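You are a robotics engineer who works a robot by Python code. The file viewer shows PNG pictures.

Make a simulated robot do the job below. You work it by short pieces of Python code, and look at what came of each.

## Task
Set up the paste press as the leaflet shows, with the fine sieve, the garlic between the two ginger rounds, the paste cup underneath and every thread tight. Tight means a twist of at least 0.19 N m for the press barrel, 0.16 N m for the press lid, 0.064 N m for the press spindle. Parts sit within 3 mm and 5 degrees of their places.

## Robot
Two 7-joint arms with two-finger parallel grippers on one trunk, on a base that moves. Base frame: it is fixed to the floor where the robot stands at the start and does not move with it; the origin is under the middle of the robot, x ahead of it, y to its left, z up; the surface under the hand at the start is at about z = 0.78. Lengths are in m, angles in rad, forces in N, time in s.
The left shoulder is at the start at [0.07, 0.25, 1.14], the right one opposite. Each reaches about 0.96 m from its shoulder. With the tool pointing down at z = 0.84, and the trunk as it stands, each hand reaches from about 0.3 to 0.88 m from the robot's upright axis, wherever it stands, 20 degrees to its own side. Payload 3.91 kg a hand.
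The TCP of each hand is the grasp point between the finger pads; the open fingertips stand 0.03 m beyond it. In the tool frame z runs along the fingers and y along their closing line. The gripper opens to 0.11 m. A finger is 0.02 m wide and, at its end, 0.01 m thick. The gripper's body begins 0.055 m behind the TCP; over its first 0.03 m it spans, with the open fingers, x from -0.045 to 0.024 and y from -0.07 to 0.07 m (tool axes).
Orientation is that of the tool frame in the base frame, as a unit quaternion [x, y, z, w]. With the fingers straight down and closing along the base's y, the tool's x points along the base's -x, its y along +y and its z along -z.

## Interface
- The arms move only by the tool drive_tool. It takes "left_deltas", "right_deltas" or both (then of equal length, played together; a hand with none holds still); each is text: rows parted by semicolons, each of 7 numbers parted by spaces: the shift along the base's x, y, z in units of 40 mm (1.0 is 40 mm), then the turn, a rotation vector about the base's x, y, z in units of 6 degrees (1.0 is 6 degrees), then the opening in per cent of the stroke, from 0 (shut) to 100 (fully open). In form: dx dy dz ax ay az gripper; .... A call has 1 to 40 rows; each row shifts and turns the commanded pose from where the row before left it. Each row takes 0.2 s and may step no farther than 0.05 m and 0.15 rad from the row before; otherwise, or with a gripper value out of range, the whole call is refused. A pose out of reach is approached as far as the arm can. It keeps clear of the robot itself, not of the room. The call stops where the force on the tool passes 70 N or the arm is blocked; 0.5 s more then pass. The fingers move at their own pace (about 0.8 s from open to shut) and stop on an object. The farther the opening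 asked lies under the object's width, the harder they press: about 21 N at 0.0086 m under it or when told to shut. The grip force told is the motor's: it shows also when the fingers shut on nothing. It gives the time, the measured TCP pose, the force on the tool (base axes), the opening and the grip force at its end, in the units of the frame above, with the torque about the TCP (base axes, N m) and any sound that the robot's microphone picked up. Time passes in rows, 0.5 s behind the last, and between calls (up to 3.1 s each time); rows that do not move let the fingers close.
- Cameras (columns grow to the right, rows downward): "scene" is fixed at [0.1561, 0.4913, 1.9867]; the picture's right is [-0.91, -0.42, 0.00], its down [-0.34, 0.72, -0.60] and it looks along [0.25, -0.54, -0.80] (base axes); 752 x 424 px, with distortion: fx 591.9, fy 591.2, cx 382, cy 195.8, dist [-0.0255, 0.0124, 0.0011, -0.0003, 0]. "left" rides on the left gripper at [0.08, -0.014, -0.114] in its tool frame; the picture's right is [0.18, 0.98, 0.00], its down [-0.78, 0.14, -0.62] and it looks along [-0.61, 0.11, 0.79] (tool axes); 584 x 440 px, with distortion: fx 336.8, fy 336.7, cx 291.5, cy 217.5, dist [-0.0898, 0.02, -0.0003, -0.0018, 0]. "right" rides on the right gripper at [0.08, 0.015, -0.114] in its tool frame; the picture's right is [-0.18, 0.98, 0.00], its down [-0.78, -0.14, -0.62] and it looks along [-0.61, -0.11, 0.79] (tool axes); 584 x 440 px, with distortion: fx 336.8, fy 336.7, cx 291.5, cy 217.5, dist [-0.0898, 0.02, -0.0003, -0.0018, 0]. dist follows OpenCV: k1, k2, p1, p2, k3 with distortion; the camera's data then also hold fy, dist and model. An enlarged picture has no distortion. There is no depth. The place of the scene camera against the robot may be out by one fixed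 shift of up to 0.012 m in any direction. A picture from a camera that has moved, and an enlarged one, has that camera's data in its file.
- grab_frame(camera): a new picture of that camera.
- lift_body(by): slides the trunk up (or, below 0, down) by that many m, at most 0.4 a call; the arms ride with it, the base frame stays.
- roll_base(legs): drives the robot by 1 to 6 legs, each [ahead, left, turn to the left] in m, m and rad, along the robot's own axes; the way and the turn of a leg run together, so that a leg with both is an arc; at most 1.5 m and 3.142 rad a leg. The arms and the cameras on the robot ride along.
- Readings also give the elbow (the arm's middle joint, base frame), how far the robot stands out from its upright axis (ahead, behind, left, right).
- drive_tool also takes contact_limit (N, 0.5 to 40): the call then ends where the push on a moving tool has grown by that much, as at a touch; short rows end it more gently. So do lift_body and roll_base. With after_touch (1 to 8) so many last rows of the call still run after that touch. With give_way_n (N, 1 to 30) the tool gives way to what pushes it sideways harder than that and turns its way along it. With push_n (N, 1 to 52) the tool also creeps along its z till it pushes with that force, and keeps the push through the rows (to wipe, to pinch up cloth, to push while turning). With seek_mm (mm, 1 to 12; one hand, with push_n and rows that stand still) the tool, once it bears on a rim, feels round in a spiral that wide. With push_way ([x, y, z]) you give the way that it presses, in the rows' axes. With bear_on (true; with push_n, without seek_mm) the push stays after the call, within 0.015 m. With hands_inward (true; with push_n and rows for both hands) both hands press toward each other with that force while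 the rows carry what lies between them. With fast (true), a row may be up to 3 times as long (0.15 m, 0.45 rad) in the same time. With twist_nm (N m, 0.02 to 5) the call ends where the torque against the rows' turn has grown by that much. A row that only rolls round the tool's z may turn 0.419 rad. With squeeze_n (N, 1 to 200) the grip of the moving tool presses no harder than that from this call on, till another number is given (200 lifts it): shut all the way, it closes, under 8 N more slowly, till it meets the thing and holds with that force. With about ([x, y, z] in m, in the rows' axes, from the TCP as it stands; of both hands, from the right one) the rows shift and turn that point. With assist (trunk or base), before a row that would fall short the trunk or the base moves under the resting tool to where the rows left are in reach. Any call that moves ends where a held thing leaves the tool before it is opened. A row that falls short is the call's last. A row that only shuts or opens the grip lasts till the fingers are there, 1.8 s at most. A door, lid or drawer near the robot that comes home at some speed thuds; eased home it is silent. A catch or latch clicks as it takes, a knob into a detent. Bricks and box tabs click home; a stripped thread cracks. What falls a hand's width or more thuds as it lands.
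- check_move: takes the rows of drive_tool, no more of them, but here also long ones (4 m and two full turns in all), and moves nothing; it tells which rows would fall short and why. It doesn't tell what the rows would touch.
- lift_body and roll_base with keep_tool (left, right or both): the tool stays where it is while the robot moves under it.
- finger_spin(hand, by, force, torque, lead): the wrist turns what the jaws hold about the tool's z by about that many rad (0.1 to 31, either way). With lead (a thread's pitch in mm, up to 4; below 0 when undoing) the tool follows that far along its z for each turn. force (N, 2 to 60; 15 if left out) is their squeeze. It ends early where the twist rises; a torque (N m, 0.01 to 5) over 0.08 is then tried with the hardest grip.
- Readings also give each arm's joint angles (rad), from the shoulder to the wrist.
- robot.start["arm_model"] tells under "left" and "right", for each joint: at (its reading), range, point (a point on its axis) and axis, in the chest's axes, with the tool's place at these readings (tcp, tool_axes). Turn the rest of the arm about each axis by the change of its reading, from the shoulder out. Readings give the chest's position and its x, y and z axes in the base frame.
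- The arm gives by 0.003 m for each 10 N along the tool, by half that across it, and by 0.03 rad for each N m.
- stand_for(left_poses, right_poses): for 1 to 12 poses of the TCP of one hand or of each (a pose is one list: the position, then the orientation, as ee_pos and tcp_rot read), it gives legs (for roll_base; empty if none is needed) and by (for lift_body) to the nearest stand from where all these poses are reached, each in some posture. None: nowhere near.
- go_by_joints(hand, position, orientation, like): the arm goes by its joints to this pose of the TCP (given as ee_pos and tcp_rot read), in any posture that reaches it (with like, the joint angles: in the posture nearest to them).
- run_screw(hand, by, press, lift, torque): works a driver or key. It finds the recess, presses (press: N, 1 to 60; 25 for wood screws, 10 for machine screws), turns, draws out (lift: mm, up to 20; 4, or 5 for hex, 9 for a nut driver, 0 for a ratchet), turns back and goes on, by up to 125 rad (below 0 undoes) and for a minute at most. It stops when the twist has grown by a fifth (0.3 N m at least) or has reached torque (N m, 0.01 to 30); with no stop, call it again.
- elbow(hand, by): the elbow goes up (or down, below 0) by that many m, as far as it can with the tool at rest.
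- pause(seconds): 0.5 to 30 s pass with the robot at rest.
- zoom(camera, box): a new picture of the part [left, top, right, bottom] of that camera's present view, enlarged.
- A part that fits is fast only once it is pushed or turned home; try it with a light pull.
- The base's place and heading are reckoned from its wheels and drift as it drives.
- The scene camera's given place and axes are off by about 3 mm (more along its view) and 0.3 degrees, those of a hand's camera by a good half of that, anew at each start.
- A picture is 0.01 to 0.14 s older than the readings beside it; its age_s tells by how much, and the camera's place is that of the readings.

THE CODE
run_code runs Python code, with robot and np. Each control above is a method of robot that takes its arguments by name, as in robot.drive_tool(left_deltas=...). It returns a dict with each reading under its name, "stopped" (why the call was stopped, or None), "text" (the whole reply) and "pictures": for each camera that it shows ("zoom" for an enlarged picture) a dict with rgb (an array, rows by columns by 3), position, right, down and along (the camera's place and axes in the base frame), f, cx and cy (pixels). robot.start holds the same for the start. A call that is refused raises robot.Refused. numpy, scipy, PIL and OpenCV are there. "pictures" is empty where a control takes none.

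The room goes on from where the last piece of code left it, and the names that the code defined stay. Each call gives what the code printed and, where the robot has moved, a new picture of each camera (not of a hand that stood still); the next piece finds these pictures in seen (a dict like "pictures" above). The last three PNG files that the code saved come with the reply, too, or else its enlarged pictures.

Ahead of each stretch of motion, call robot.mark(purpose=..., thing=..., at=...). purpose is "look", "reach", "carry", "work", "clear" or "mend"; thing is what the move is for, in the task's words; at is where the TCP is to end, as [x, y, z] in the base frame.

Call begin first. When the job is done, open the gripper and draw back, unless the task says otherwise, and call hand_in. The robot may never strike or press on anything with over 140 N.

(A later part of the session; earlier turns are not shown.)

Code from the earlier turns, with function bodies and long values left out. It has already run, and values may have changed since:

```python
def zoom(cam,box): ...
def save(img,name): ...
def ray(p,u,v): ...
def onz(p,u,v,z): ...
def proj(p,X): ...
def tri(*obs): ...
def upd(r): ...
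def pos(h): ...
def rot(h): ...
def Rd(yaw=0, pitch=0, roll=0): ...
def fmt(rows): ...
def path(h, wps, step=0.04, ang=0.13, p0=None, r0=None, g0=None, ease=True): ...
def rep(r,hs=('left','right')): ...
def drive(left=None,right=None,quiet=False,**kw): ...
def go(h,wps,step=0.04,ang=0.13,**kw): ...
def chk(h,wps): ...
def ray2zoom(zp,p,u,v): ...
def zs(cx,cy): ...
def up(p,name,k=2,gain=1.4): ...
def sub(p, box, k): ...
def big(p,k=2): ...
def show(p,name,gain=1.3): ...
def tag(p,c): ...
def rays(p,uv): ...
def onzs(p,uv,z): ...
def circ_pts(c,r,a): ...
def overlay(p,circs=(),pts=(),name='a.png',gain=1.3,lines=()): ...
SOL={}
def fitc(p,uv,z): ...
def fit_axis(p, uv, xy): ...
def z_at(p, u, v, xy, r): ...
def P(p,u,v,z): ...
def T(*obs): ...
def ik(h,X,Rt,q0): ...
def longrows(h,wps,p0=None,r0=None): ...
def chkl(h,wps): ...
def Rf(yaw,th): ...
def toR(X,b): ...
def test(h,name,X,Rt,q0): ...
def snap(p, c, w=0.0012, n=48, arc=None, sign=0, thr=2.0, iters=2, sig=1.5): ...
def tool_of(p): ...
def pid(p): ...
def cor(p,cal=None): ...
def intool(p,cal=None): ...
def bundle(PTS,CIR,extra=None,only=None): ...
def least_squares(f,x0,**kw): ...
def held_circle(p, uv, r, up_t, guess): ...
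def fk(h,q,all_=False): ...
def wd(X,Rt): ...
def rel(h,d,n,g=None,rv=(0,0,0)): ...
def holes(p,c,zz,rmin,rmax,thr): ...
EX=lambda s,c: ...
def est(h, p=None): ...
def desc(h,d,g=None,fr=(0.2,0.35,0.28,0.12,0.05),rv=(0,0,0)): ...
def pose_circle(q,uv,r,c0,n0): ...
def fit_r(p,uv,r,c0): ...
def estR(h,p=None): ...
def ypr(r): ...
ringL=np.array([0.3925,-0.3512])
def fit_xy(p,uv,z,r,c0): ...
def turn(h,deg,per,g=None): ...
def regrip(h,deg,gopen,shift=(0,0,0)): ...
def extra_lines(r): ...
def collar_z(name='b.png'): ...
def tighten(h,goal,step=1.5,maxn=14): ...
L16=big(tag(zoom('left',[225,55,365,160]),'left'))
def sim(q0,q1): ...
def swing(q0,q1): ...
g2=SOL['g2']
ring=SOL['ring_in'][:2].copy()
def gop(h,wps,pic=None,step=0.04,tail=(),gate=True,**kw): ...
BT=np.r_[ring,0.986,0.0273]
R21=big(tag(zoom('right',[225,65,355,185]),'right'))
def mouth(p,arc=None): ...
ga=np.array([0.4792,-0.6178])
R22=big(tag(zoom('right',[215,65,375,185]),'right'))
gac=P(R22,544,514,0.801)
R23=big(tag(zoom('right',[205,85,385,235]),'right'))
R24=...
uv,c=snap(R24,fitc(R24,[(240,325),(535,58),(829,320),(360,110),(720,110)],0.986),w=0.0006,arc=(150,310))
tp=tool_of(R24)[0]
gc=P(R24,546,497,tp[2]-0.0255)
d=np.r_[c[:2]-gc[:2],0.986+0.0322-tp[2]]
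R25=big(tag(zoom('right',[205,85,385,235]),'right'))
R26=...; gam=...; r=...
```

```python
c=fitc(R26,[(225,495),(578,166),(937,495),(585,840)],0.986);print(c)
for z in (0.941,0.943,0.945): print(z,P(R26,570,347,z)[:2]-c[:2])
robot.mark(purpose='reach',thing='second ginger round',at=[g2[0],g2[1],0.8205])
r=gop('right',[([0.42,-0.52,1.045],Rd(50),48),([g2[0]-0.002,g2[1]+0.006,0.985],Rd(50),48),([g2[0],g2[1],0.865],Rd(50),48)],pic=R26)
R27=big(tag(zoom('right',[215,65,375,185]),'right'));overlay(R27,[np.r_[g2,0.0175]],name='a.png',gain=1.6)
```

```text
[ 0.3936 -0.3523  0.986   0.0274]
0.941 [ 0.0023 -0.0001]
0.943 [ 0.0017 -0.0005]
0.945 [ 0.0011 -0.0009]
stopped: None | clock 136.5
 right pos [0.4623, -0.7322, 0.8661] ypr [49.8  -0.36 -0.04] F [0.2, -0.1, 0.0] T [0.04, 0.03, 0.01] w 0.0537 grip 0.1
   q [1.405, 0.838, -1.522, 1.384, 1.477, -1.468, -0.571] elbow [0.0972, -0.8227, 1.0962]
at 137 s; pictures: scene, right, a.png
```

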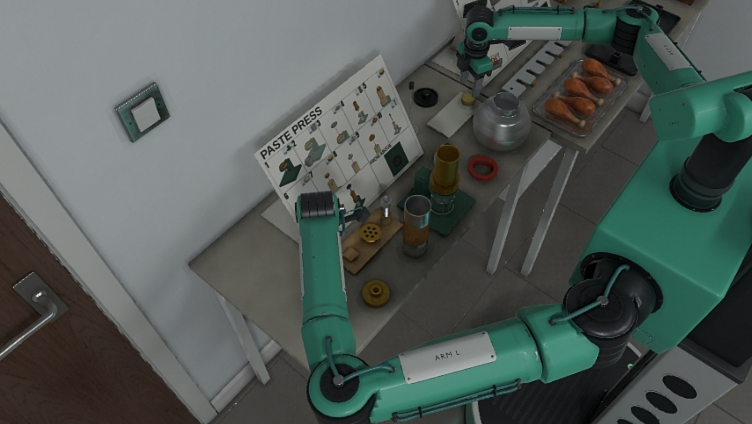

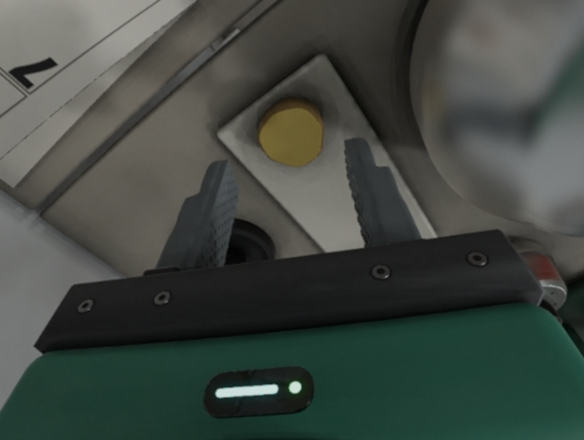

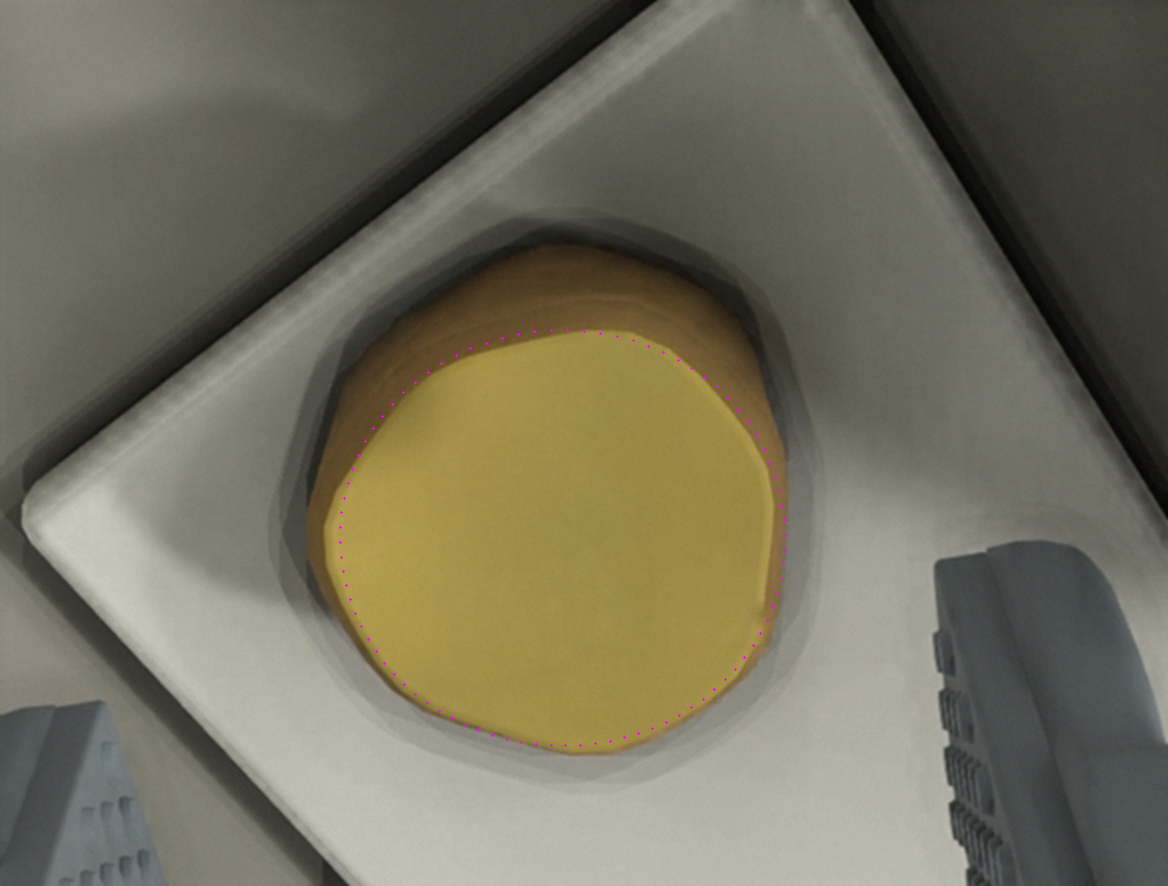

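```python
g2pts=[(325,530),(360,450),(440,370),(590,330),(660,343),(770,470),(765,610),(720,690),(590,748),(430,710),(360,630)]
gc=fitc(R27,g2pts,0.8024);tp=tool_of(R27)[0];d=np.r_[gc[:2],0.821]-tp;rv=np.degrees((Rd(50)*estR('right',R27).inv()).as_rotvec());print(gc,tp,d,rv)
r=drive(right=desc('right',d,47,rv=rv)+[[0]*6+[47],[0]*6+[0]],squeeze_n=8)
R28=big(tag(zoom('right',[205,85,385,235]),'right'))
if 0.032<r['right_gripper_width']<0.042:
    robot.mark(purpose='carry',thing='second ginger round',at=[ring[0],ring[1],1.018])
    bR=np.array([0.3938,-0.3523])
    r=gop('right',[([g2[0],g2[1]+0.002,0.94],Rd(50),0),([0.44,-0.60,1.035],Rd(50),0),([0.405,-0.40,1.056],Rd(50),0),([bR[0],bR[1],1.040],Rd(50),0,0.025)],pic=R28,step=0.038)
    R29=big(tag(zoom('right',[205,85,385,235]),'right'))
    overlay(R29,[np.r_[bR,0.986,0.0273]],name='b.png',gain=1.6)
```

```text
[ 0.4606 -0.7312  0.8024  0.0177] [ 0.4607 -0.733   0.8665] [-0.0001  0.0019 -0.0455] [-0.2486  0.2252  0.1413]
stopped: None | clock 138.9
 right pos [0.461, -0.7311, 0.8204] ypr [49.8  -0.1  -0.05] F [-0.2, 0.1, -1.0] T [0.01, 0.0, 0.0] w 0.0366 grip 6.7
   q [1.337, 0.819, -1.529, 1.353, 1.44, -1.407, -0.576] elbow [0.1036, -0.8172, 1.078]
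stopped: None | clock 143.3
 right pos [0.3957, -0.3506, 1.0416] ypr [49.8   0.05 -0.1 ] F [1.0, 0.6, 1.1] T [-0.01, 0.0, -0.02] w 0.036 grip 8.2
   q [1.667, 0.344, -1.433, 1.775, 1.691, -1.719, 0.328] elbow [0.2364, -0.682, 1.1755]
at 143 s; pictures: scene, right, b.png
```

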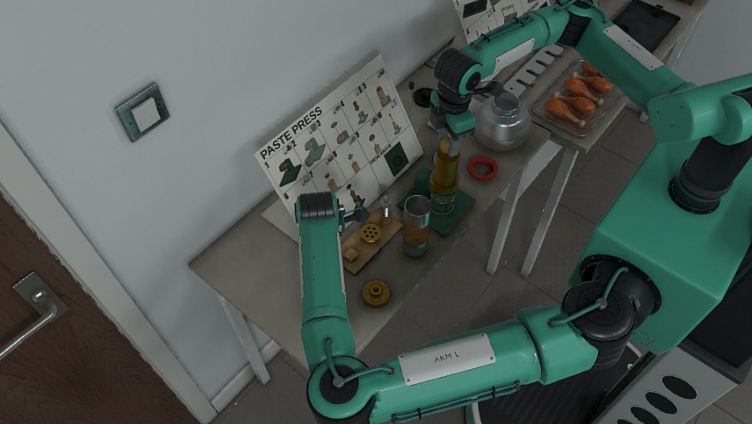

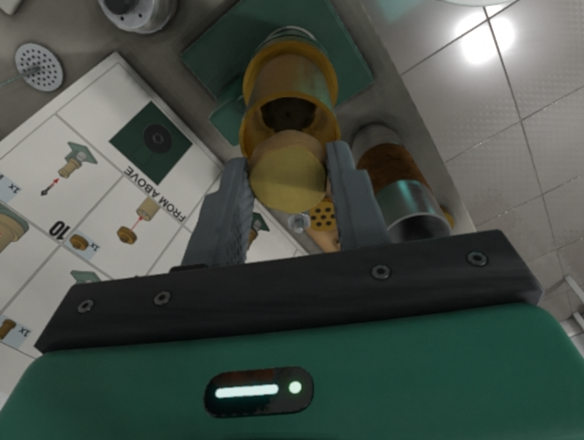

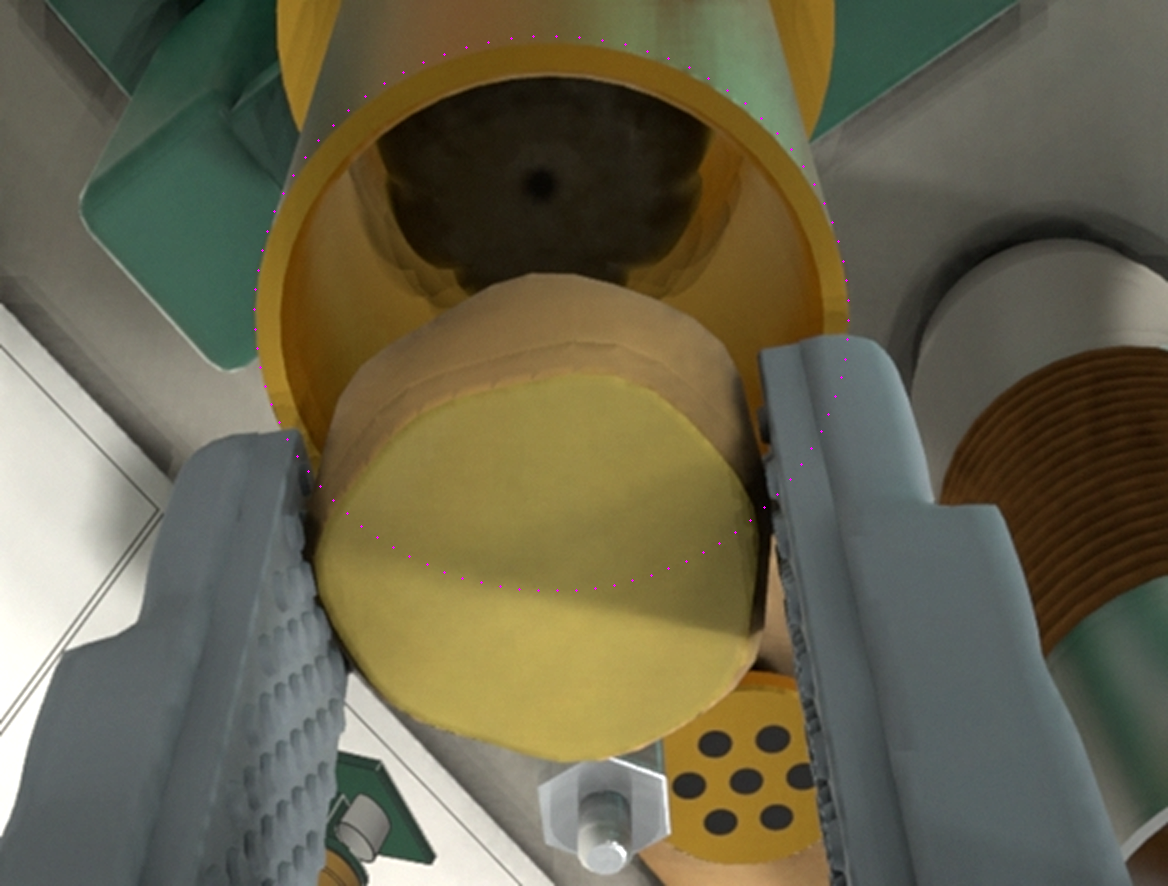

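```python
uv,c=snap(R29,fitc(R29,[(257,320),(550,42),(848,310),(380,95),(730,95)],0.986),w=0.0006,arc=(150,310));print(c,fit_r(R29,uv,0.0273,c[:3]))
tp=tool_of(R29)[0];g2p=[(318,570),(360,470),(440,400),(580,375),(650,390),(752,510),(750,640),(700,715),(570,762),(420,722),(350,660)]
gc=fitc(R29,g2p,tp[2]-0.0185);print(tp,gc,'garlic top',P(R29,541,184,0.944)[:2]-c[:2])
d=np.r_[c[:2]+[0.0004,-0.0002]-gc[:2],0.986+0.0322-tp[2]];print(d)
assert np.abs(d[:2]).max()<0.005
r=drive(right=desc('right',d,fr=(0.45,0.35,0.2))+[[0]*6+[0]])
R30=big(tag(zoom('right',[205,85,385,235]),'right'));show(R30,'a.png',1.6)
if r['stopped'] is None and abs(r['right_wrist_force'][2])<3:
    robot.mark(purpose='clear',thing='second ginger round',at=[ring[0],ring[1],1.05])
    r=drive(right=[[0]*6+[50]]+desc('right',[0,0,0.03],50,fr=(0.4,0.6)));extra_lines(r)
    R31=big(tag(zoom('right',[225,65,355,185]),'right'));S31=big(tag(zs(450,150),'scene'))
    show(gam(R31),'b.png',1.0);show(gam(S31),'c.png',1.0)
```

```text
[ 0.3943 -0.3519  0.986   0.0273] (array([ 0.3943, -0.3519,  0.9858]), np.float64(0.00016))
[ 0.3957 -0.3511  1.0406] [ 0.3969 -0.35    1.0221  0.0177] garlic top [ 0.0014 -0.0006]
[-0.0022 -0.0021 -0.0224]
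stopped: None | clock 144.3
 right pos [0.3922, -0.3519, 1.018] ypr [49.8  -0.1  -0.05] F [1.0, -0.3, 2.7] T [0.04, -0.01, 0.01] w 0.036 grip 8.3
   q [1.635, 0.356, -1.461, 1.801, 1.656, -1.684, 0.333] elbow [0.2363, -0.6856, 1.1662]
stopped: None | clock 145.5
 right pos [0.3919, -0.3526, 1.0481] ypr [49.8   0.05 -0.1 ] F [-0.4, -0.2, 0.3] T [0.01, -0.02, -0.01] w 0.055 grip 0.1
   q [1.672, 0.349, -1.426, 1.784, 1.7, -1.724, 0.332] elbow [0.2371, -0.6879, 1.1793]
["right joints allow a turn about the tool's z of: [3.316, -3.316]"]
at 146 s; pictures: scene, right, a.png, b.png, c.png
```

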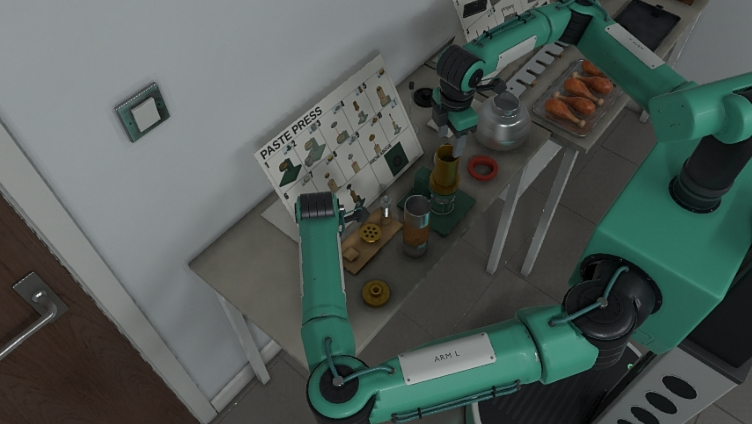

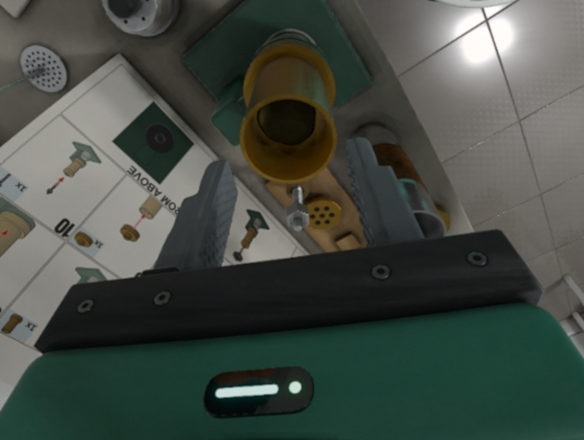

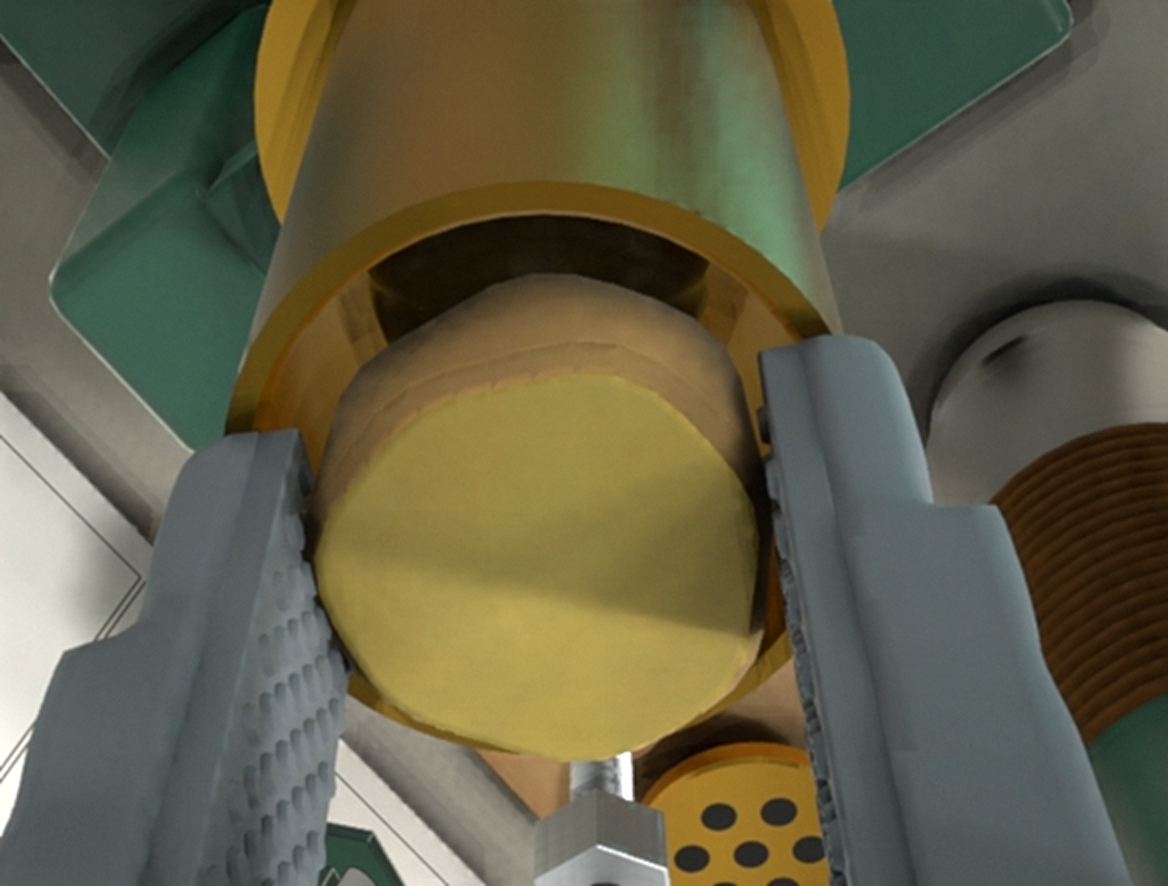

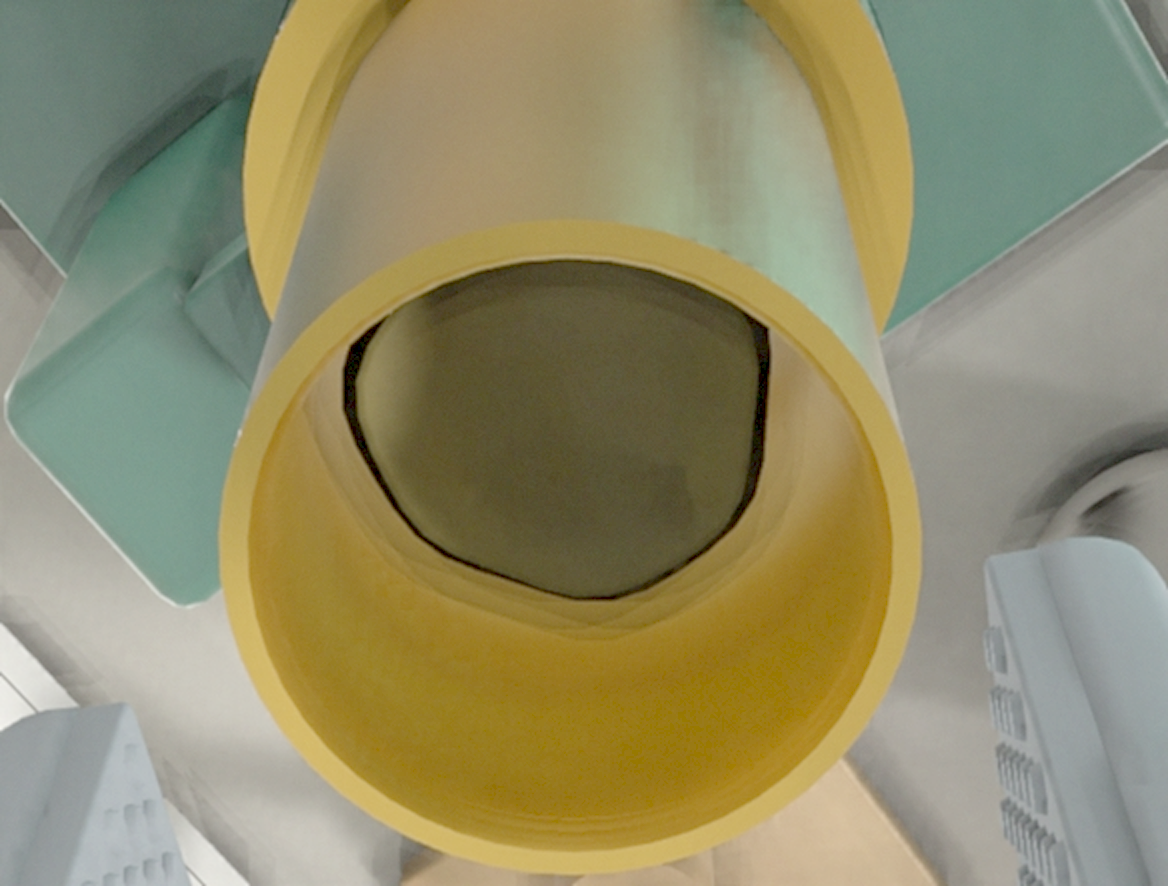

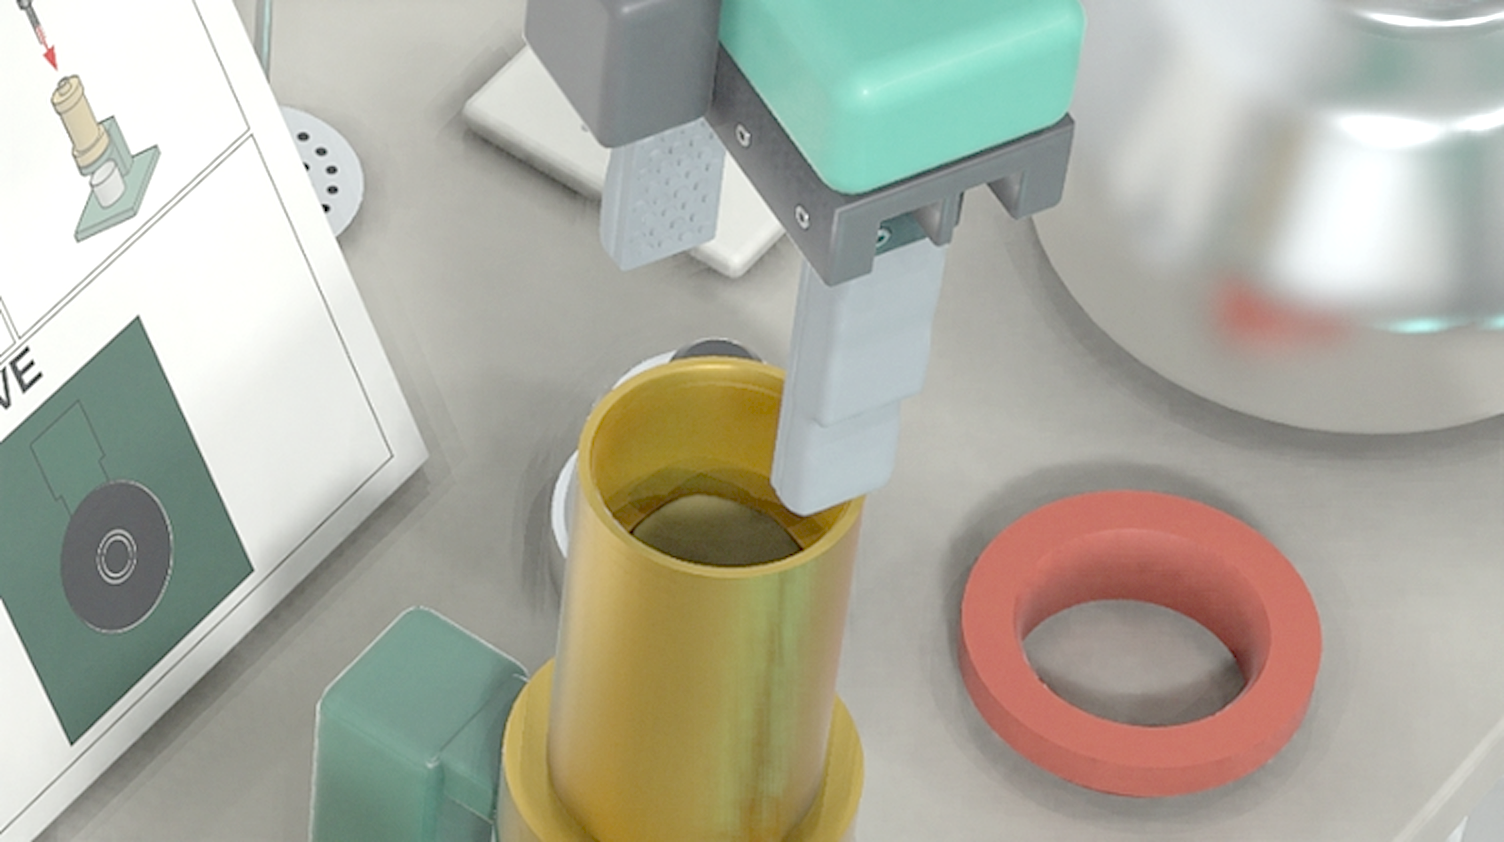

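```python
c=fitc(R31,[(219,540),(570,219),(921,545),(575,876)],0.986);print(c)
gp=[(357,395),(385,325),(755,325),(757,450),(735,520),(680,567),(595,596),(435,545),(385,480)]
for z in (0.956,0.959,0.962): g=fitc(R31,gp,z);print(z,g[:2]-c[:2],g[3], P(S31,700,495,z)[:2]-ring)
uv,cp=snap(L16,SOL['pist_disc'],w=0.0015);print(cp,tool_of(L16)[0],pos('left'));overlay(L16,[cp],pts=[SOL['pist']],name='a.png')
```

```text
[ 0.3942 -0.3519  0.986   0.0273]
0.956 [-0.0008 -0.0014] 0.017626818311012798 [ 0.0081 -0.0158]
0.959 [-0.0017 -0.0021] 0.017368457921395995 [ 0.0074 -0.0133]
0.962 [-0.0027 -0.0028] 0.017110097531754277 [ 0.0067 -0.0108]
[ 0.5458 -0.04    0.7905  0.0236] [ 0.5469 -0.039   0.889 ] [ 0.5462 -0.0383  0.888 ]
at 146 s; pictures: a.png
```

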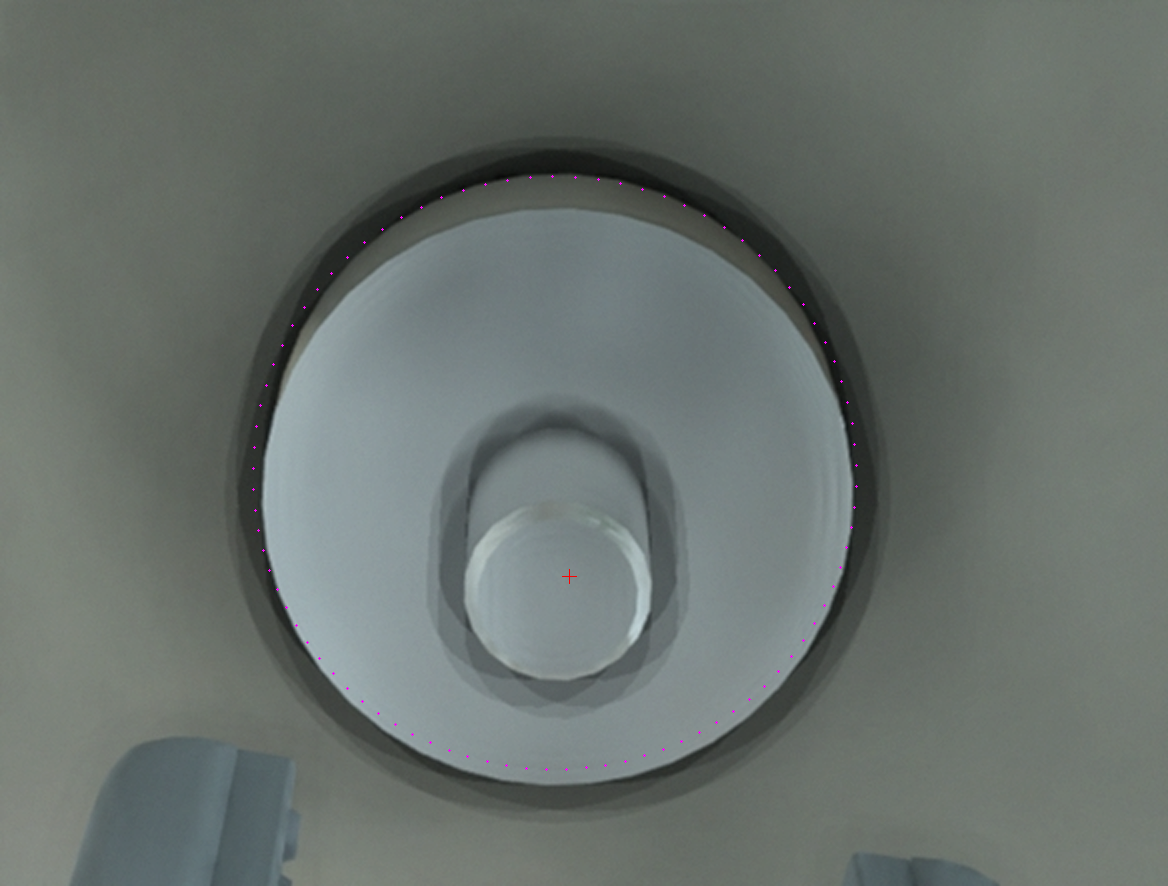

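```python
cp=fitc(L16,[(262,495),(560,208),(853,490),(557,785)],0.7905);print(cp,P(L16,558,594,0.8064))
tp=tool_of(L16)[0];d=np.r_[cp[:2],0.8238]-tp;rv=np.degrees((Rd(40)*estR('left',L16).inv()).as_rotvec());print(d,rv)
wh=SOL['wheel']
rl=desc('left',d,24,fr=(0.1,0.2,0.25,0.2,0.13,0.08,0.04),rv=rv)+[[0]*6+[24]]*3
rr=path('right',[([0.45,-0.53,1.06],Rd(30),45),([0.555,-0.68,1.03],Rd(4),36),([wh[0],wh[1],0.97],Rd(0),34),([wh[0],wh[1],0.90],Rd(0),34)],p0=est('right',R31),r0=estR('right',R31))
t=robot.check_move(right_deltas=fmt(rr))['text'];print(t,len(rr))
assert 'every row' in t
robot.mark(purpose='reach',thing='piston',at=[cp[0],cp[1],0.8238])
r=drive(left=rl,right=rr)
r=drive(left=[[0]*6+[0]],squeeze_n=12)
L32=big(tag(zoom('left',[215,105,375,225]),'left'));show(L32,'a.png',1.4)
```

```text
[ 0.5468 -0.0384  0.7905  0.0233] [ 0.5466 -0.0385  0.8064]
[-0.0002  0.0005 -0.0652] [-0.0798  0.3124  0.0438]
every row is in reach 14
stopped: None | clock 148.8
 left pos [0.5442, -0.0381, 0.8248] ypr [40.13  0.32  0.12] F [0.6, -0.5, -0.7] T [0.0, 0.02, -0.01] w 0.0261 grip 0.1
   q [1.361, 0.969, -1.602, 1.705, -1.714, 1.386, -1.443] elbow [0.3292, 0.2568, 1.0872]
 right pos [0.5771, -0.7005, 0.8993] ypr [0.46 0.11 0.  ] F [-0.5, -0.1, 0.5] T [-0.02, -0.02, -0.01] w 0.0372 grip 0.1
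   q [1.485, 0.496, -1.518, 0.894, 1.503, -1.529, 0.141] elbow [0.2046, -0.7308, 1.1096]
stopped: None | clock 150.2
 left pos [0.5439, -0.0382, 0.8247] ypr [39.99  0.07  0.15] F [0.1, 0.7, 0.1] T [0.01, 0.01, -0.01] w 0.0131 grip 12.5
   q [1.363, 0.969, -1.602, 1.709, -1.721, 1.386, -1.436] elbow [0.3292, 0.2568, 1.0872]
at 150 s; pictures: scene, right, left, a.png
```

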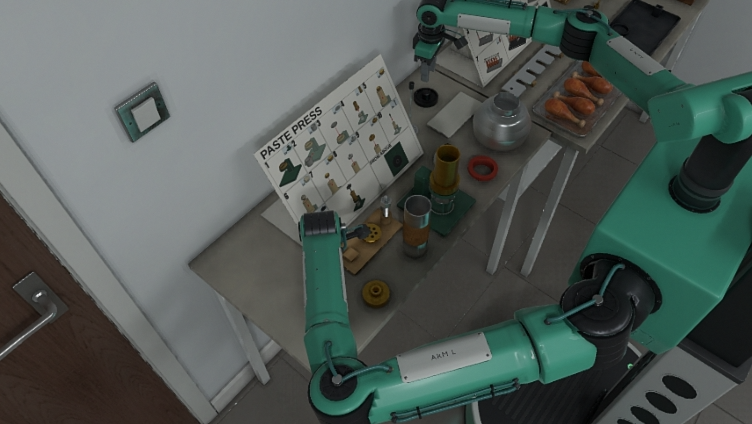

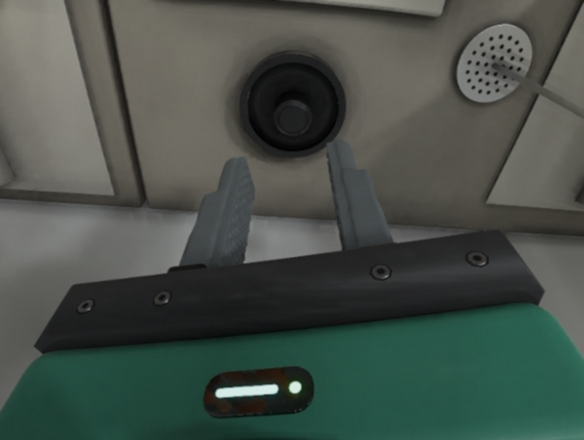

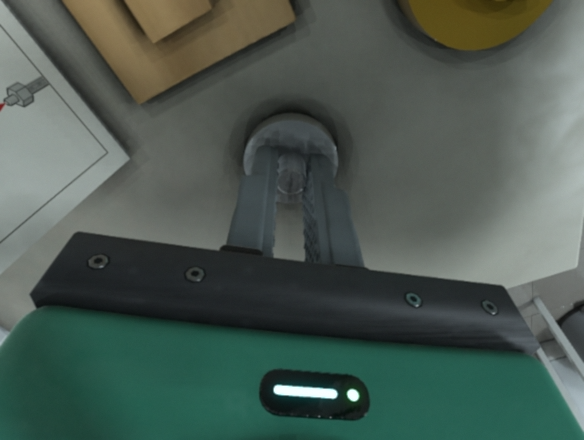

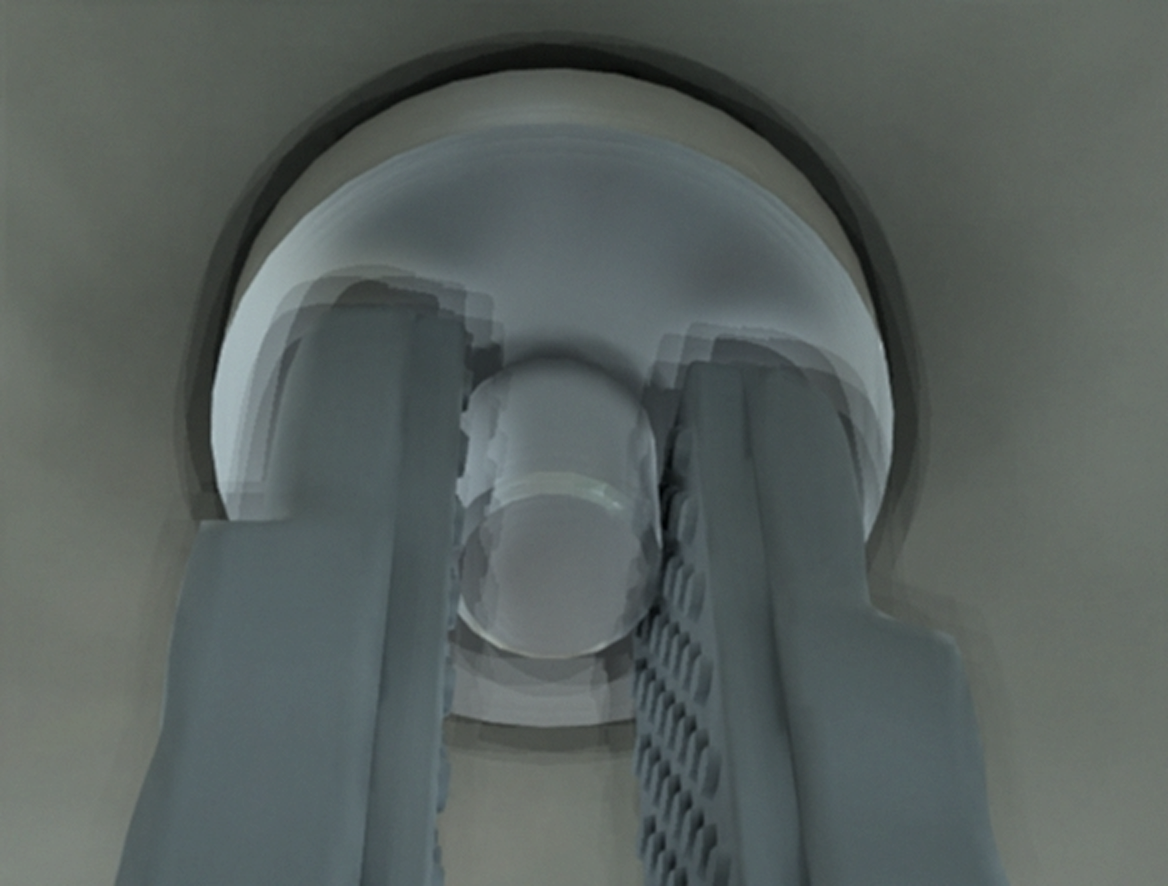

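```python
robot.mark(purpose='carry',thing='piston',at=[ringL[0],ringL[1],1.002])
bL=np.array([0.3925,-0.3522])
r=gop('left',[([0.541,-0.043,0.93],Rd(42),0),([0.49,-0.16,1.035],Rd(55),0),([0.41,-0.32,1.062],Rd(72),0),([bL[0],bL[1],1.046],Rd(76),0,0.025)],pic=L32,step=0.038)
L33=big(tag(zoom('left',[205,75,385,225]),'left'));S33=big(tag(zs(450,150),'scene'))
overlay(L33,[np.r_[bL,0.986,0.0273]],name='a.png',gain=1.4);overlay(S33,[BT],name='b.png',gain=1.6)
```

```text
stopped: None | clock 154.2
 left pos [0.394, -0.3538, 1.0456] ypr [76.1   0.03 -0.41] F [-1.0, -0.5, -1.2] T [0.02, 0.0, 0.0] w 0.0132 grip 12.6
   q [1.703, 0.319, -1.473, 1.765, -1.431, 1.681, -0.106] elbow [0.416, 0.0187, 1.1917]
at 154 s; pictures: scene, left, a.png, b.png
```

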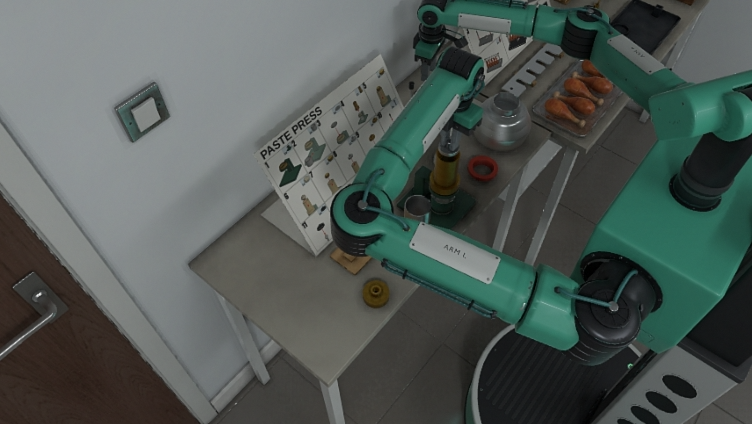

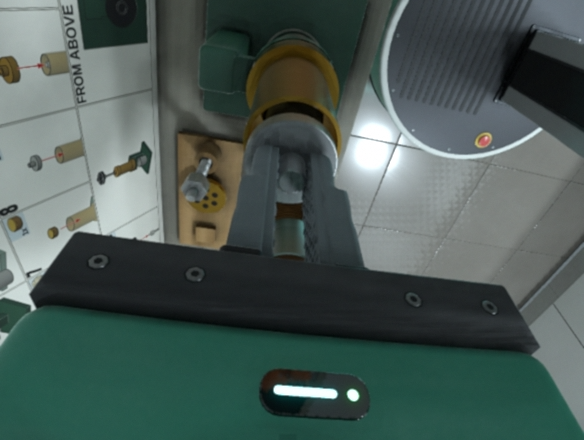

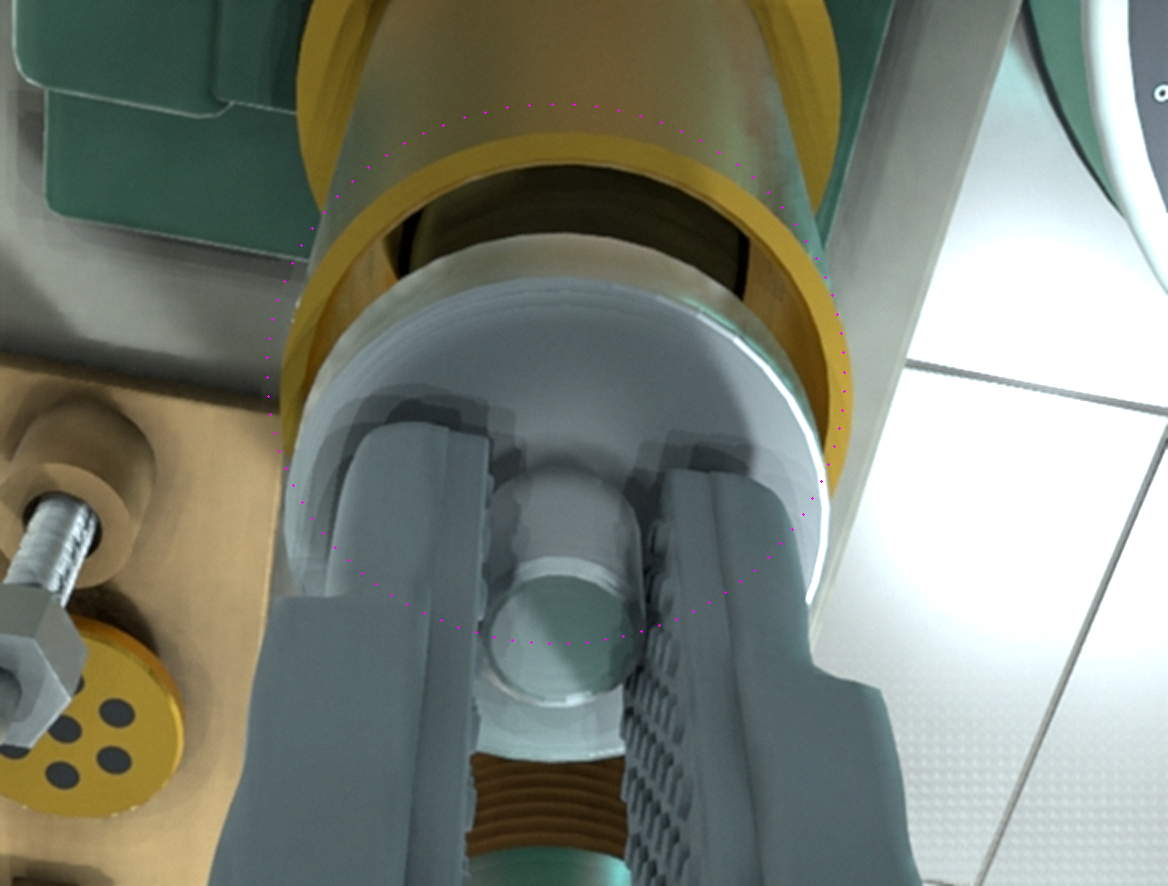

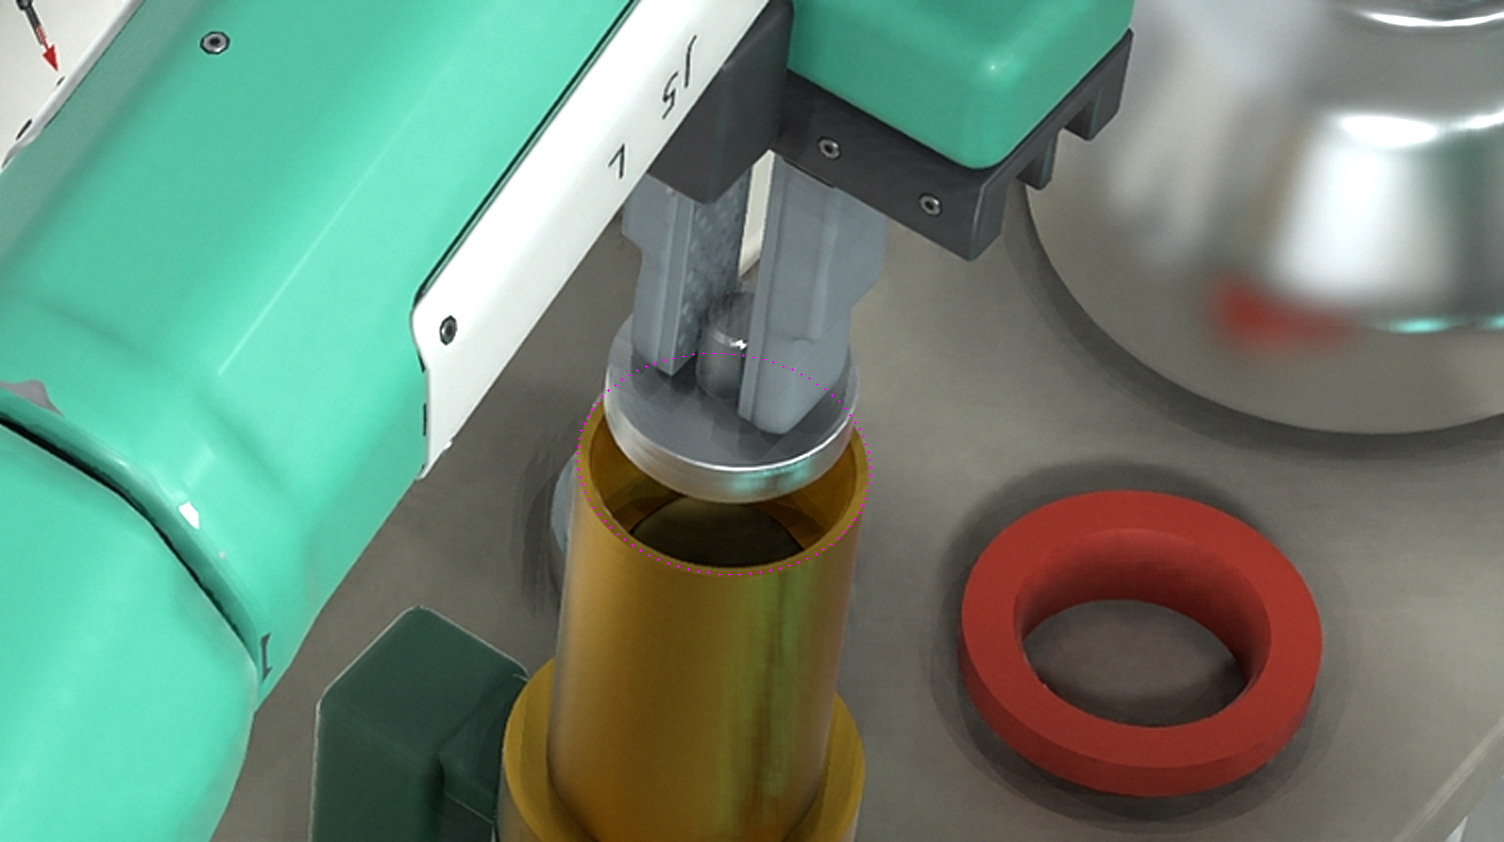

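```python
uv,c=snap(L33,fitc(L33,[(280,400),(570,131),(854,390),(400,182),(750,190)],0.986),w=0.0006,arc=(175,335));print(c,fit_r(L33,uv,0.0273,c[:3]))
tp=tool_of(L33)[0];zd=tp[2]-0.0342
pp_=[(285,530),(330,380),(430,305),(560,277),(700,310),(790,385),(831,520),(550,761)]
cd=fitc(L33,pp_,zd);print(tp,cd,fit_r(L33,pp_,0.0233,cd[:3]),ypr(estR('left',L33)))
sp_=[(606,375),(630,425),(690,460),(745,467),(810,450),(857,380),(630,322)]
bs=fitc(S33,[(579,455),(620,540),(730,577),(830,542),(869,470),(600,402)],0.986);print(bs)
for z in (zd-0.001,zd,zd+0.001): print(fitc(S33,sp_,z)[:2]-bs[:2])
```

```text
[ 0.3916 -0.3498  0.986   0.0272] (array([ 0.3916, -0.3496,  0.9854]), np.float64(0.0001))
[ 0.392  -0.3515  1.045 ] [ 0.3922 -0.3508  1.0108  0.0232] (array([ 0.3922, -0.3506,  1.0105]), np.float64(0.0002)) [76.08  0.05 -0.36]
[ 0.3932 -0.3522  0.986   0.027 ]
[ 0.0009 -0.0011]
[ 0.0006 -0.0003]
[0.0004 0.0006]
at 154 s; pictures: none, as the robot has not moved
```

```python
r=drive(left=rel('left',[-0.0006,0.0008,-0.005],1)+rel('left',[0,0,-0.030],6)+rel('left',[0,0,-0.016],8),contact_limit=2.5)
L34=big(tag(zoom('left',[205,75,385,225]),'left'));show(L34,'a.png',1.5);print(tool_of(L34)[0])
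```

```text
stopped: stopped in row 14 (left hand): the force on the tool changed by as much as was asked; the commanded pose now lies on the row's line, as far along as the tool got | clock 157.5
 left pos [0.3926, -0.3526, 1.0026] ypr [76.19 -0.13 -0.39] F [-0.1, -0.2, -1.8] T [-0.03, -0.04, 0.01] w 0.0132 grip 12.1
   q [1.644, 0.326, -1.517, 1.791, -1.497, 1.632, -0.098] elbow [0.4214, 0.0148, 1.1693]
[ 0.3931 -0.3506  1.0018]
at 158 s; pictures: scene, left, a.png
```

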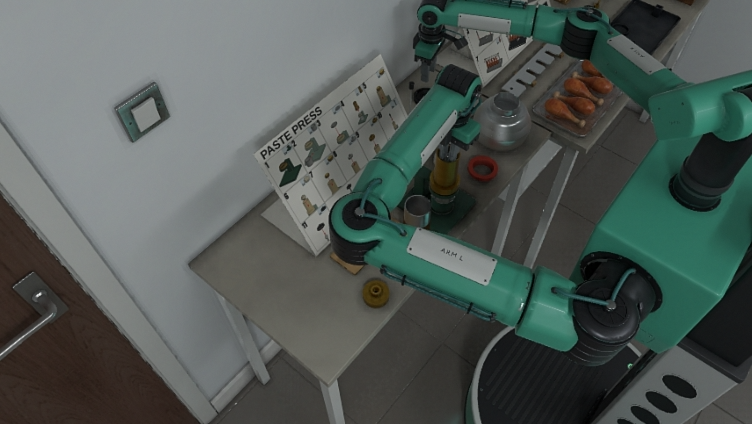

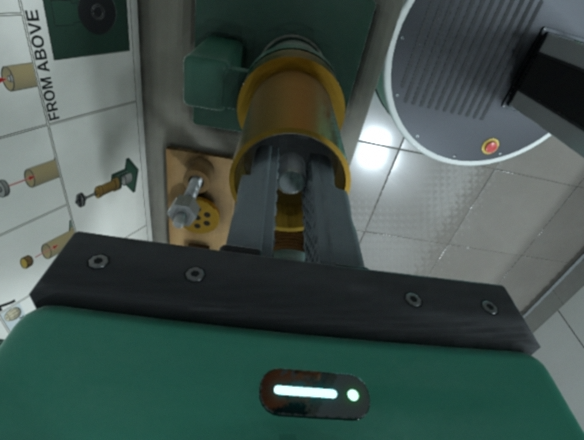

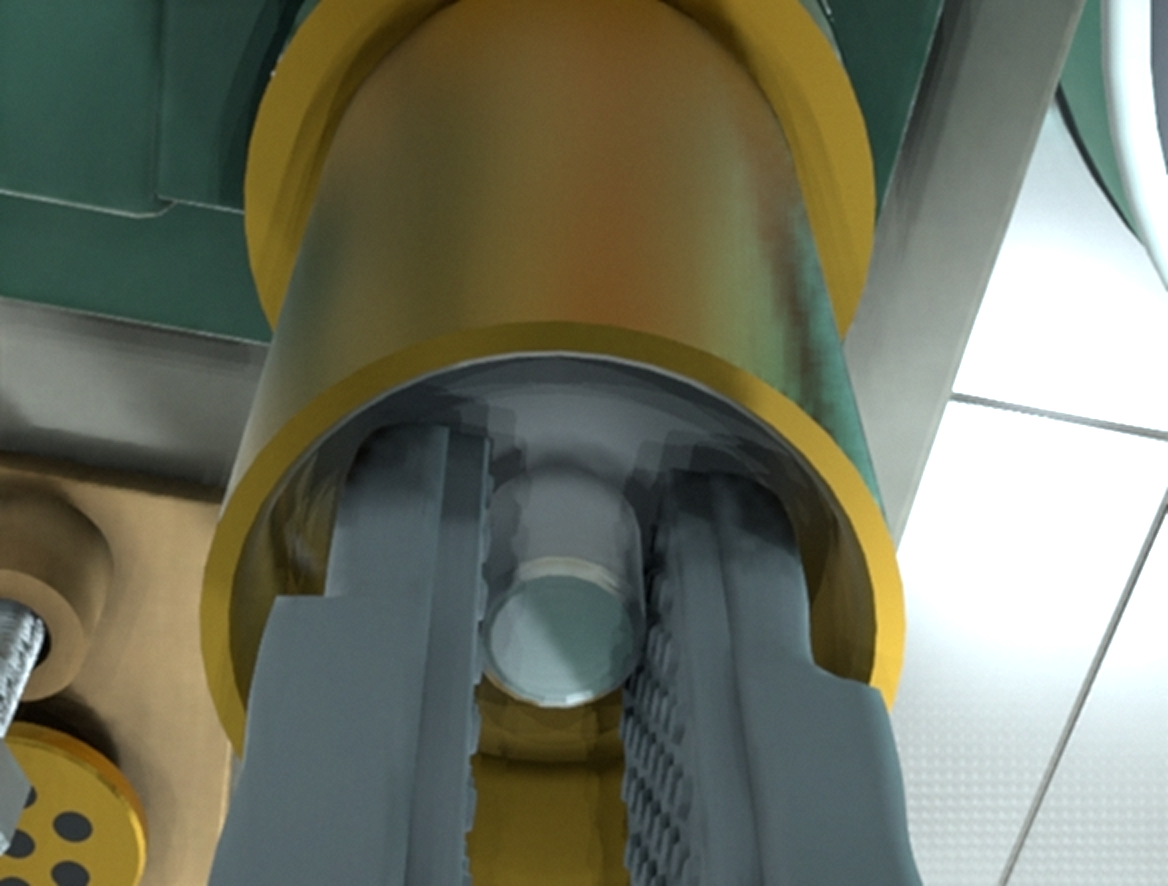

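```python
robot.mark(purpose='clear',thing='piston',at=[ringL[0],ringL[1],1.045])
r=drive(left=[[0]*6+[17]]+desc('left',[0,0,0.04],17,fr=(0.3,0.4,0.3)));extra_lines(r)
L35=big(tag(zoom('left',[205,75,385,225]),'left'));show(gam(L35,0.7),'a.png',1.0)
ld=SOL['lid_top']
robot.mark(purpose='reach',thing='press lid',at=[ld[0],ld[1],0.813])
r=gop('left',[([0.42,-0.22,1.045],Rd(115),50),([0.434,-0.085,1.0],Rd(160),72),([ld[0],ld[1],0.95],Rd(176),74),([ld[0],ld[1],0.87],Rd(176),74)],pic=L35)
L36=big(tag(zoom('left',[205,55,385,195]),'left'));overlay(L36,[ld,SOL['lid_hole']],name='b.png');S36=big(tag(zs(450,150),'scene'));show(gam(S36,0.7),'c.png',1.0)
```

```text
stopped: None | clock 159.0
 left pos [0.3932, -0.3513, 1.0432] ypr [76.19  0.07 -0.09] F [-0.6, -0.3, 0.7] T [0.01, 0.02, -0.02] w 0.0182 grip 0.2
   q [1.693, 0.323, -1.471, 1.77, -1.433, 1.681, -0.106] elbow [0.4184, 0.018, 1.1908]
["left joints allow a turn about the tool's z of: [2.793, -3.142]"]
stopped: None | clock 163.4
 left pos [0.4344, -0.0603, 0.8677] ypr [176.1   0.    0. ] F [0.1, 0.8, -0.3] T [0.01, -0.01, 0.0] w 0.0811 grip 0.1
   q [1.442, 1.066, -1.651, 2.084, -1.723, 1.433, 1.21] elbow [0.3079, 0.2875, 1.1149]
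at 163 s; pictures: scene, left, a.png, b.png, c.png
```

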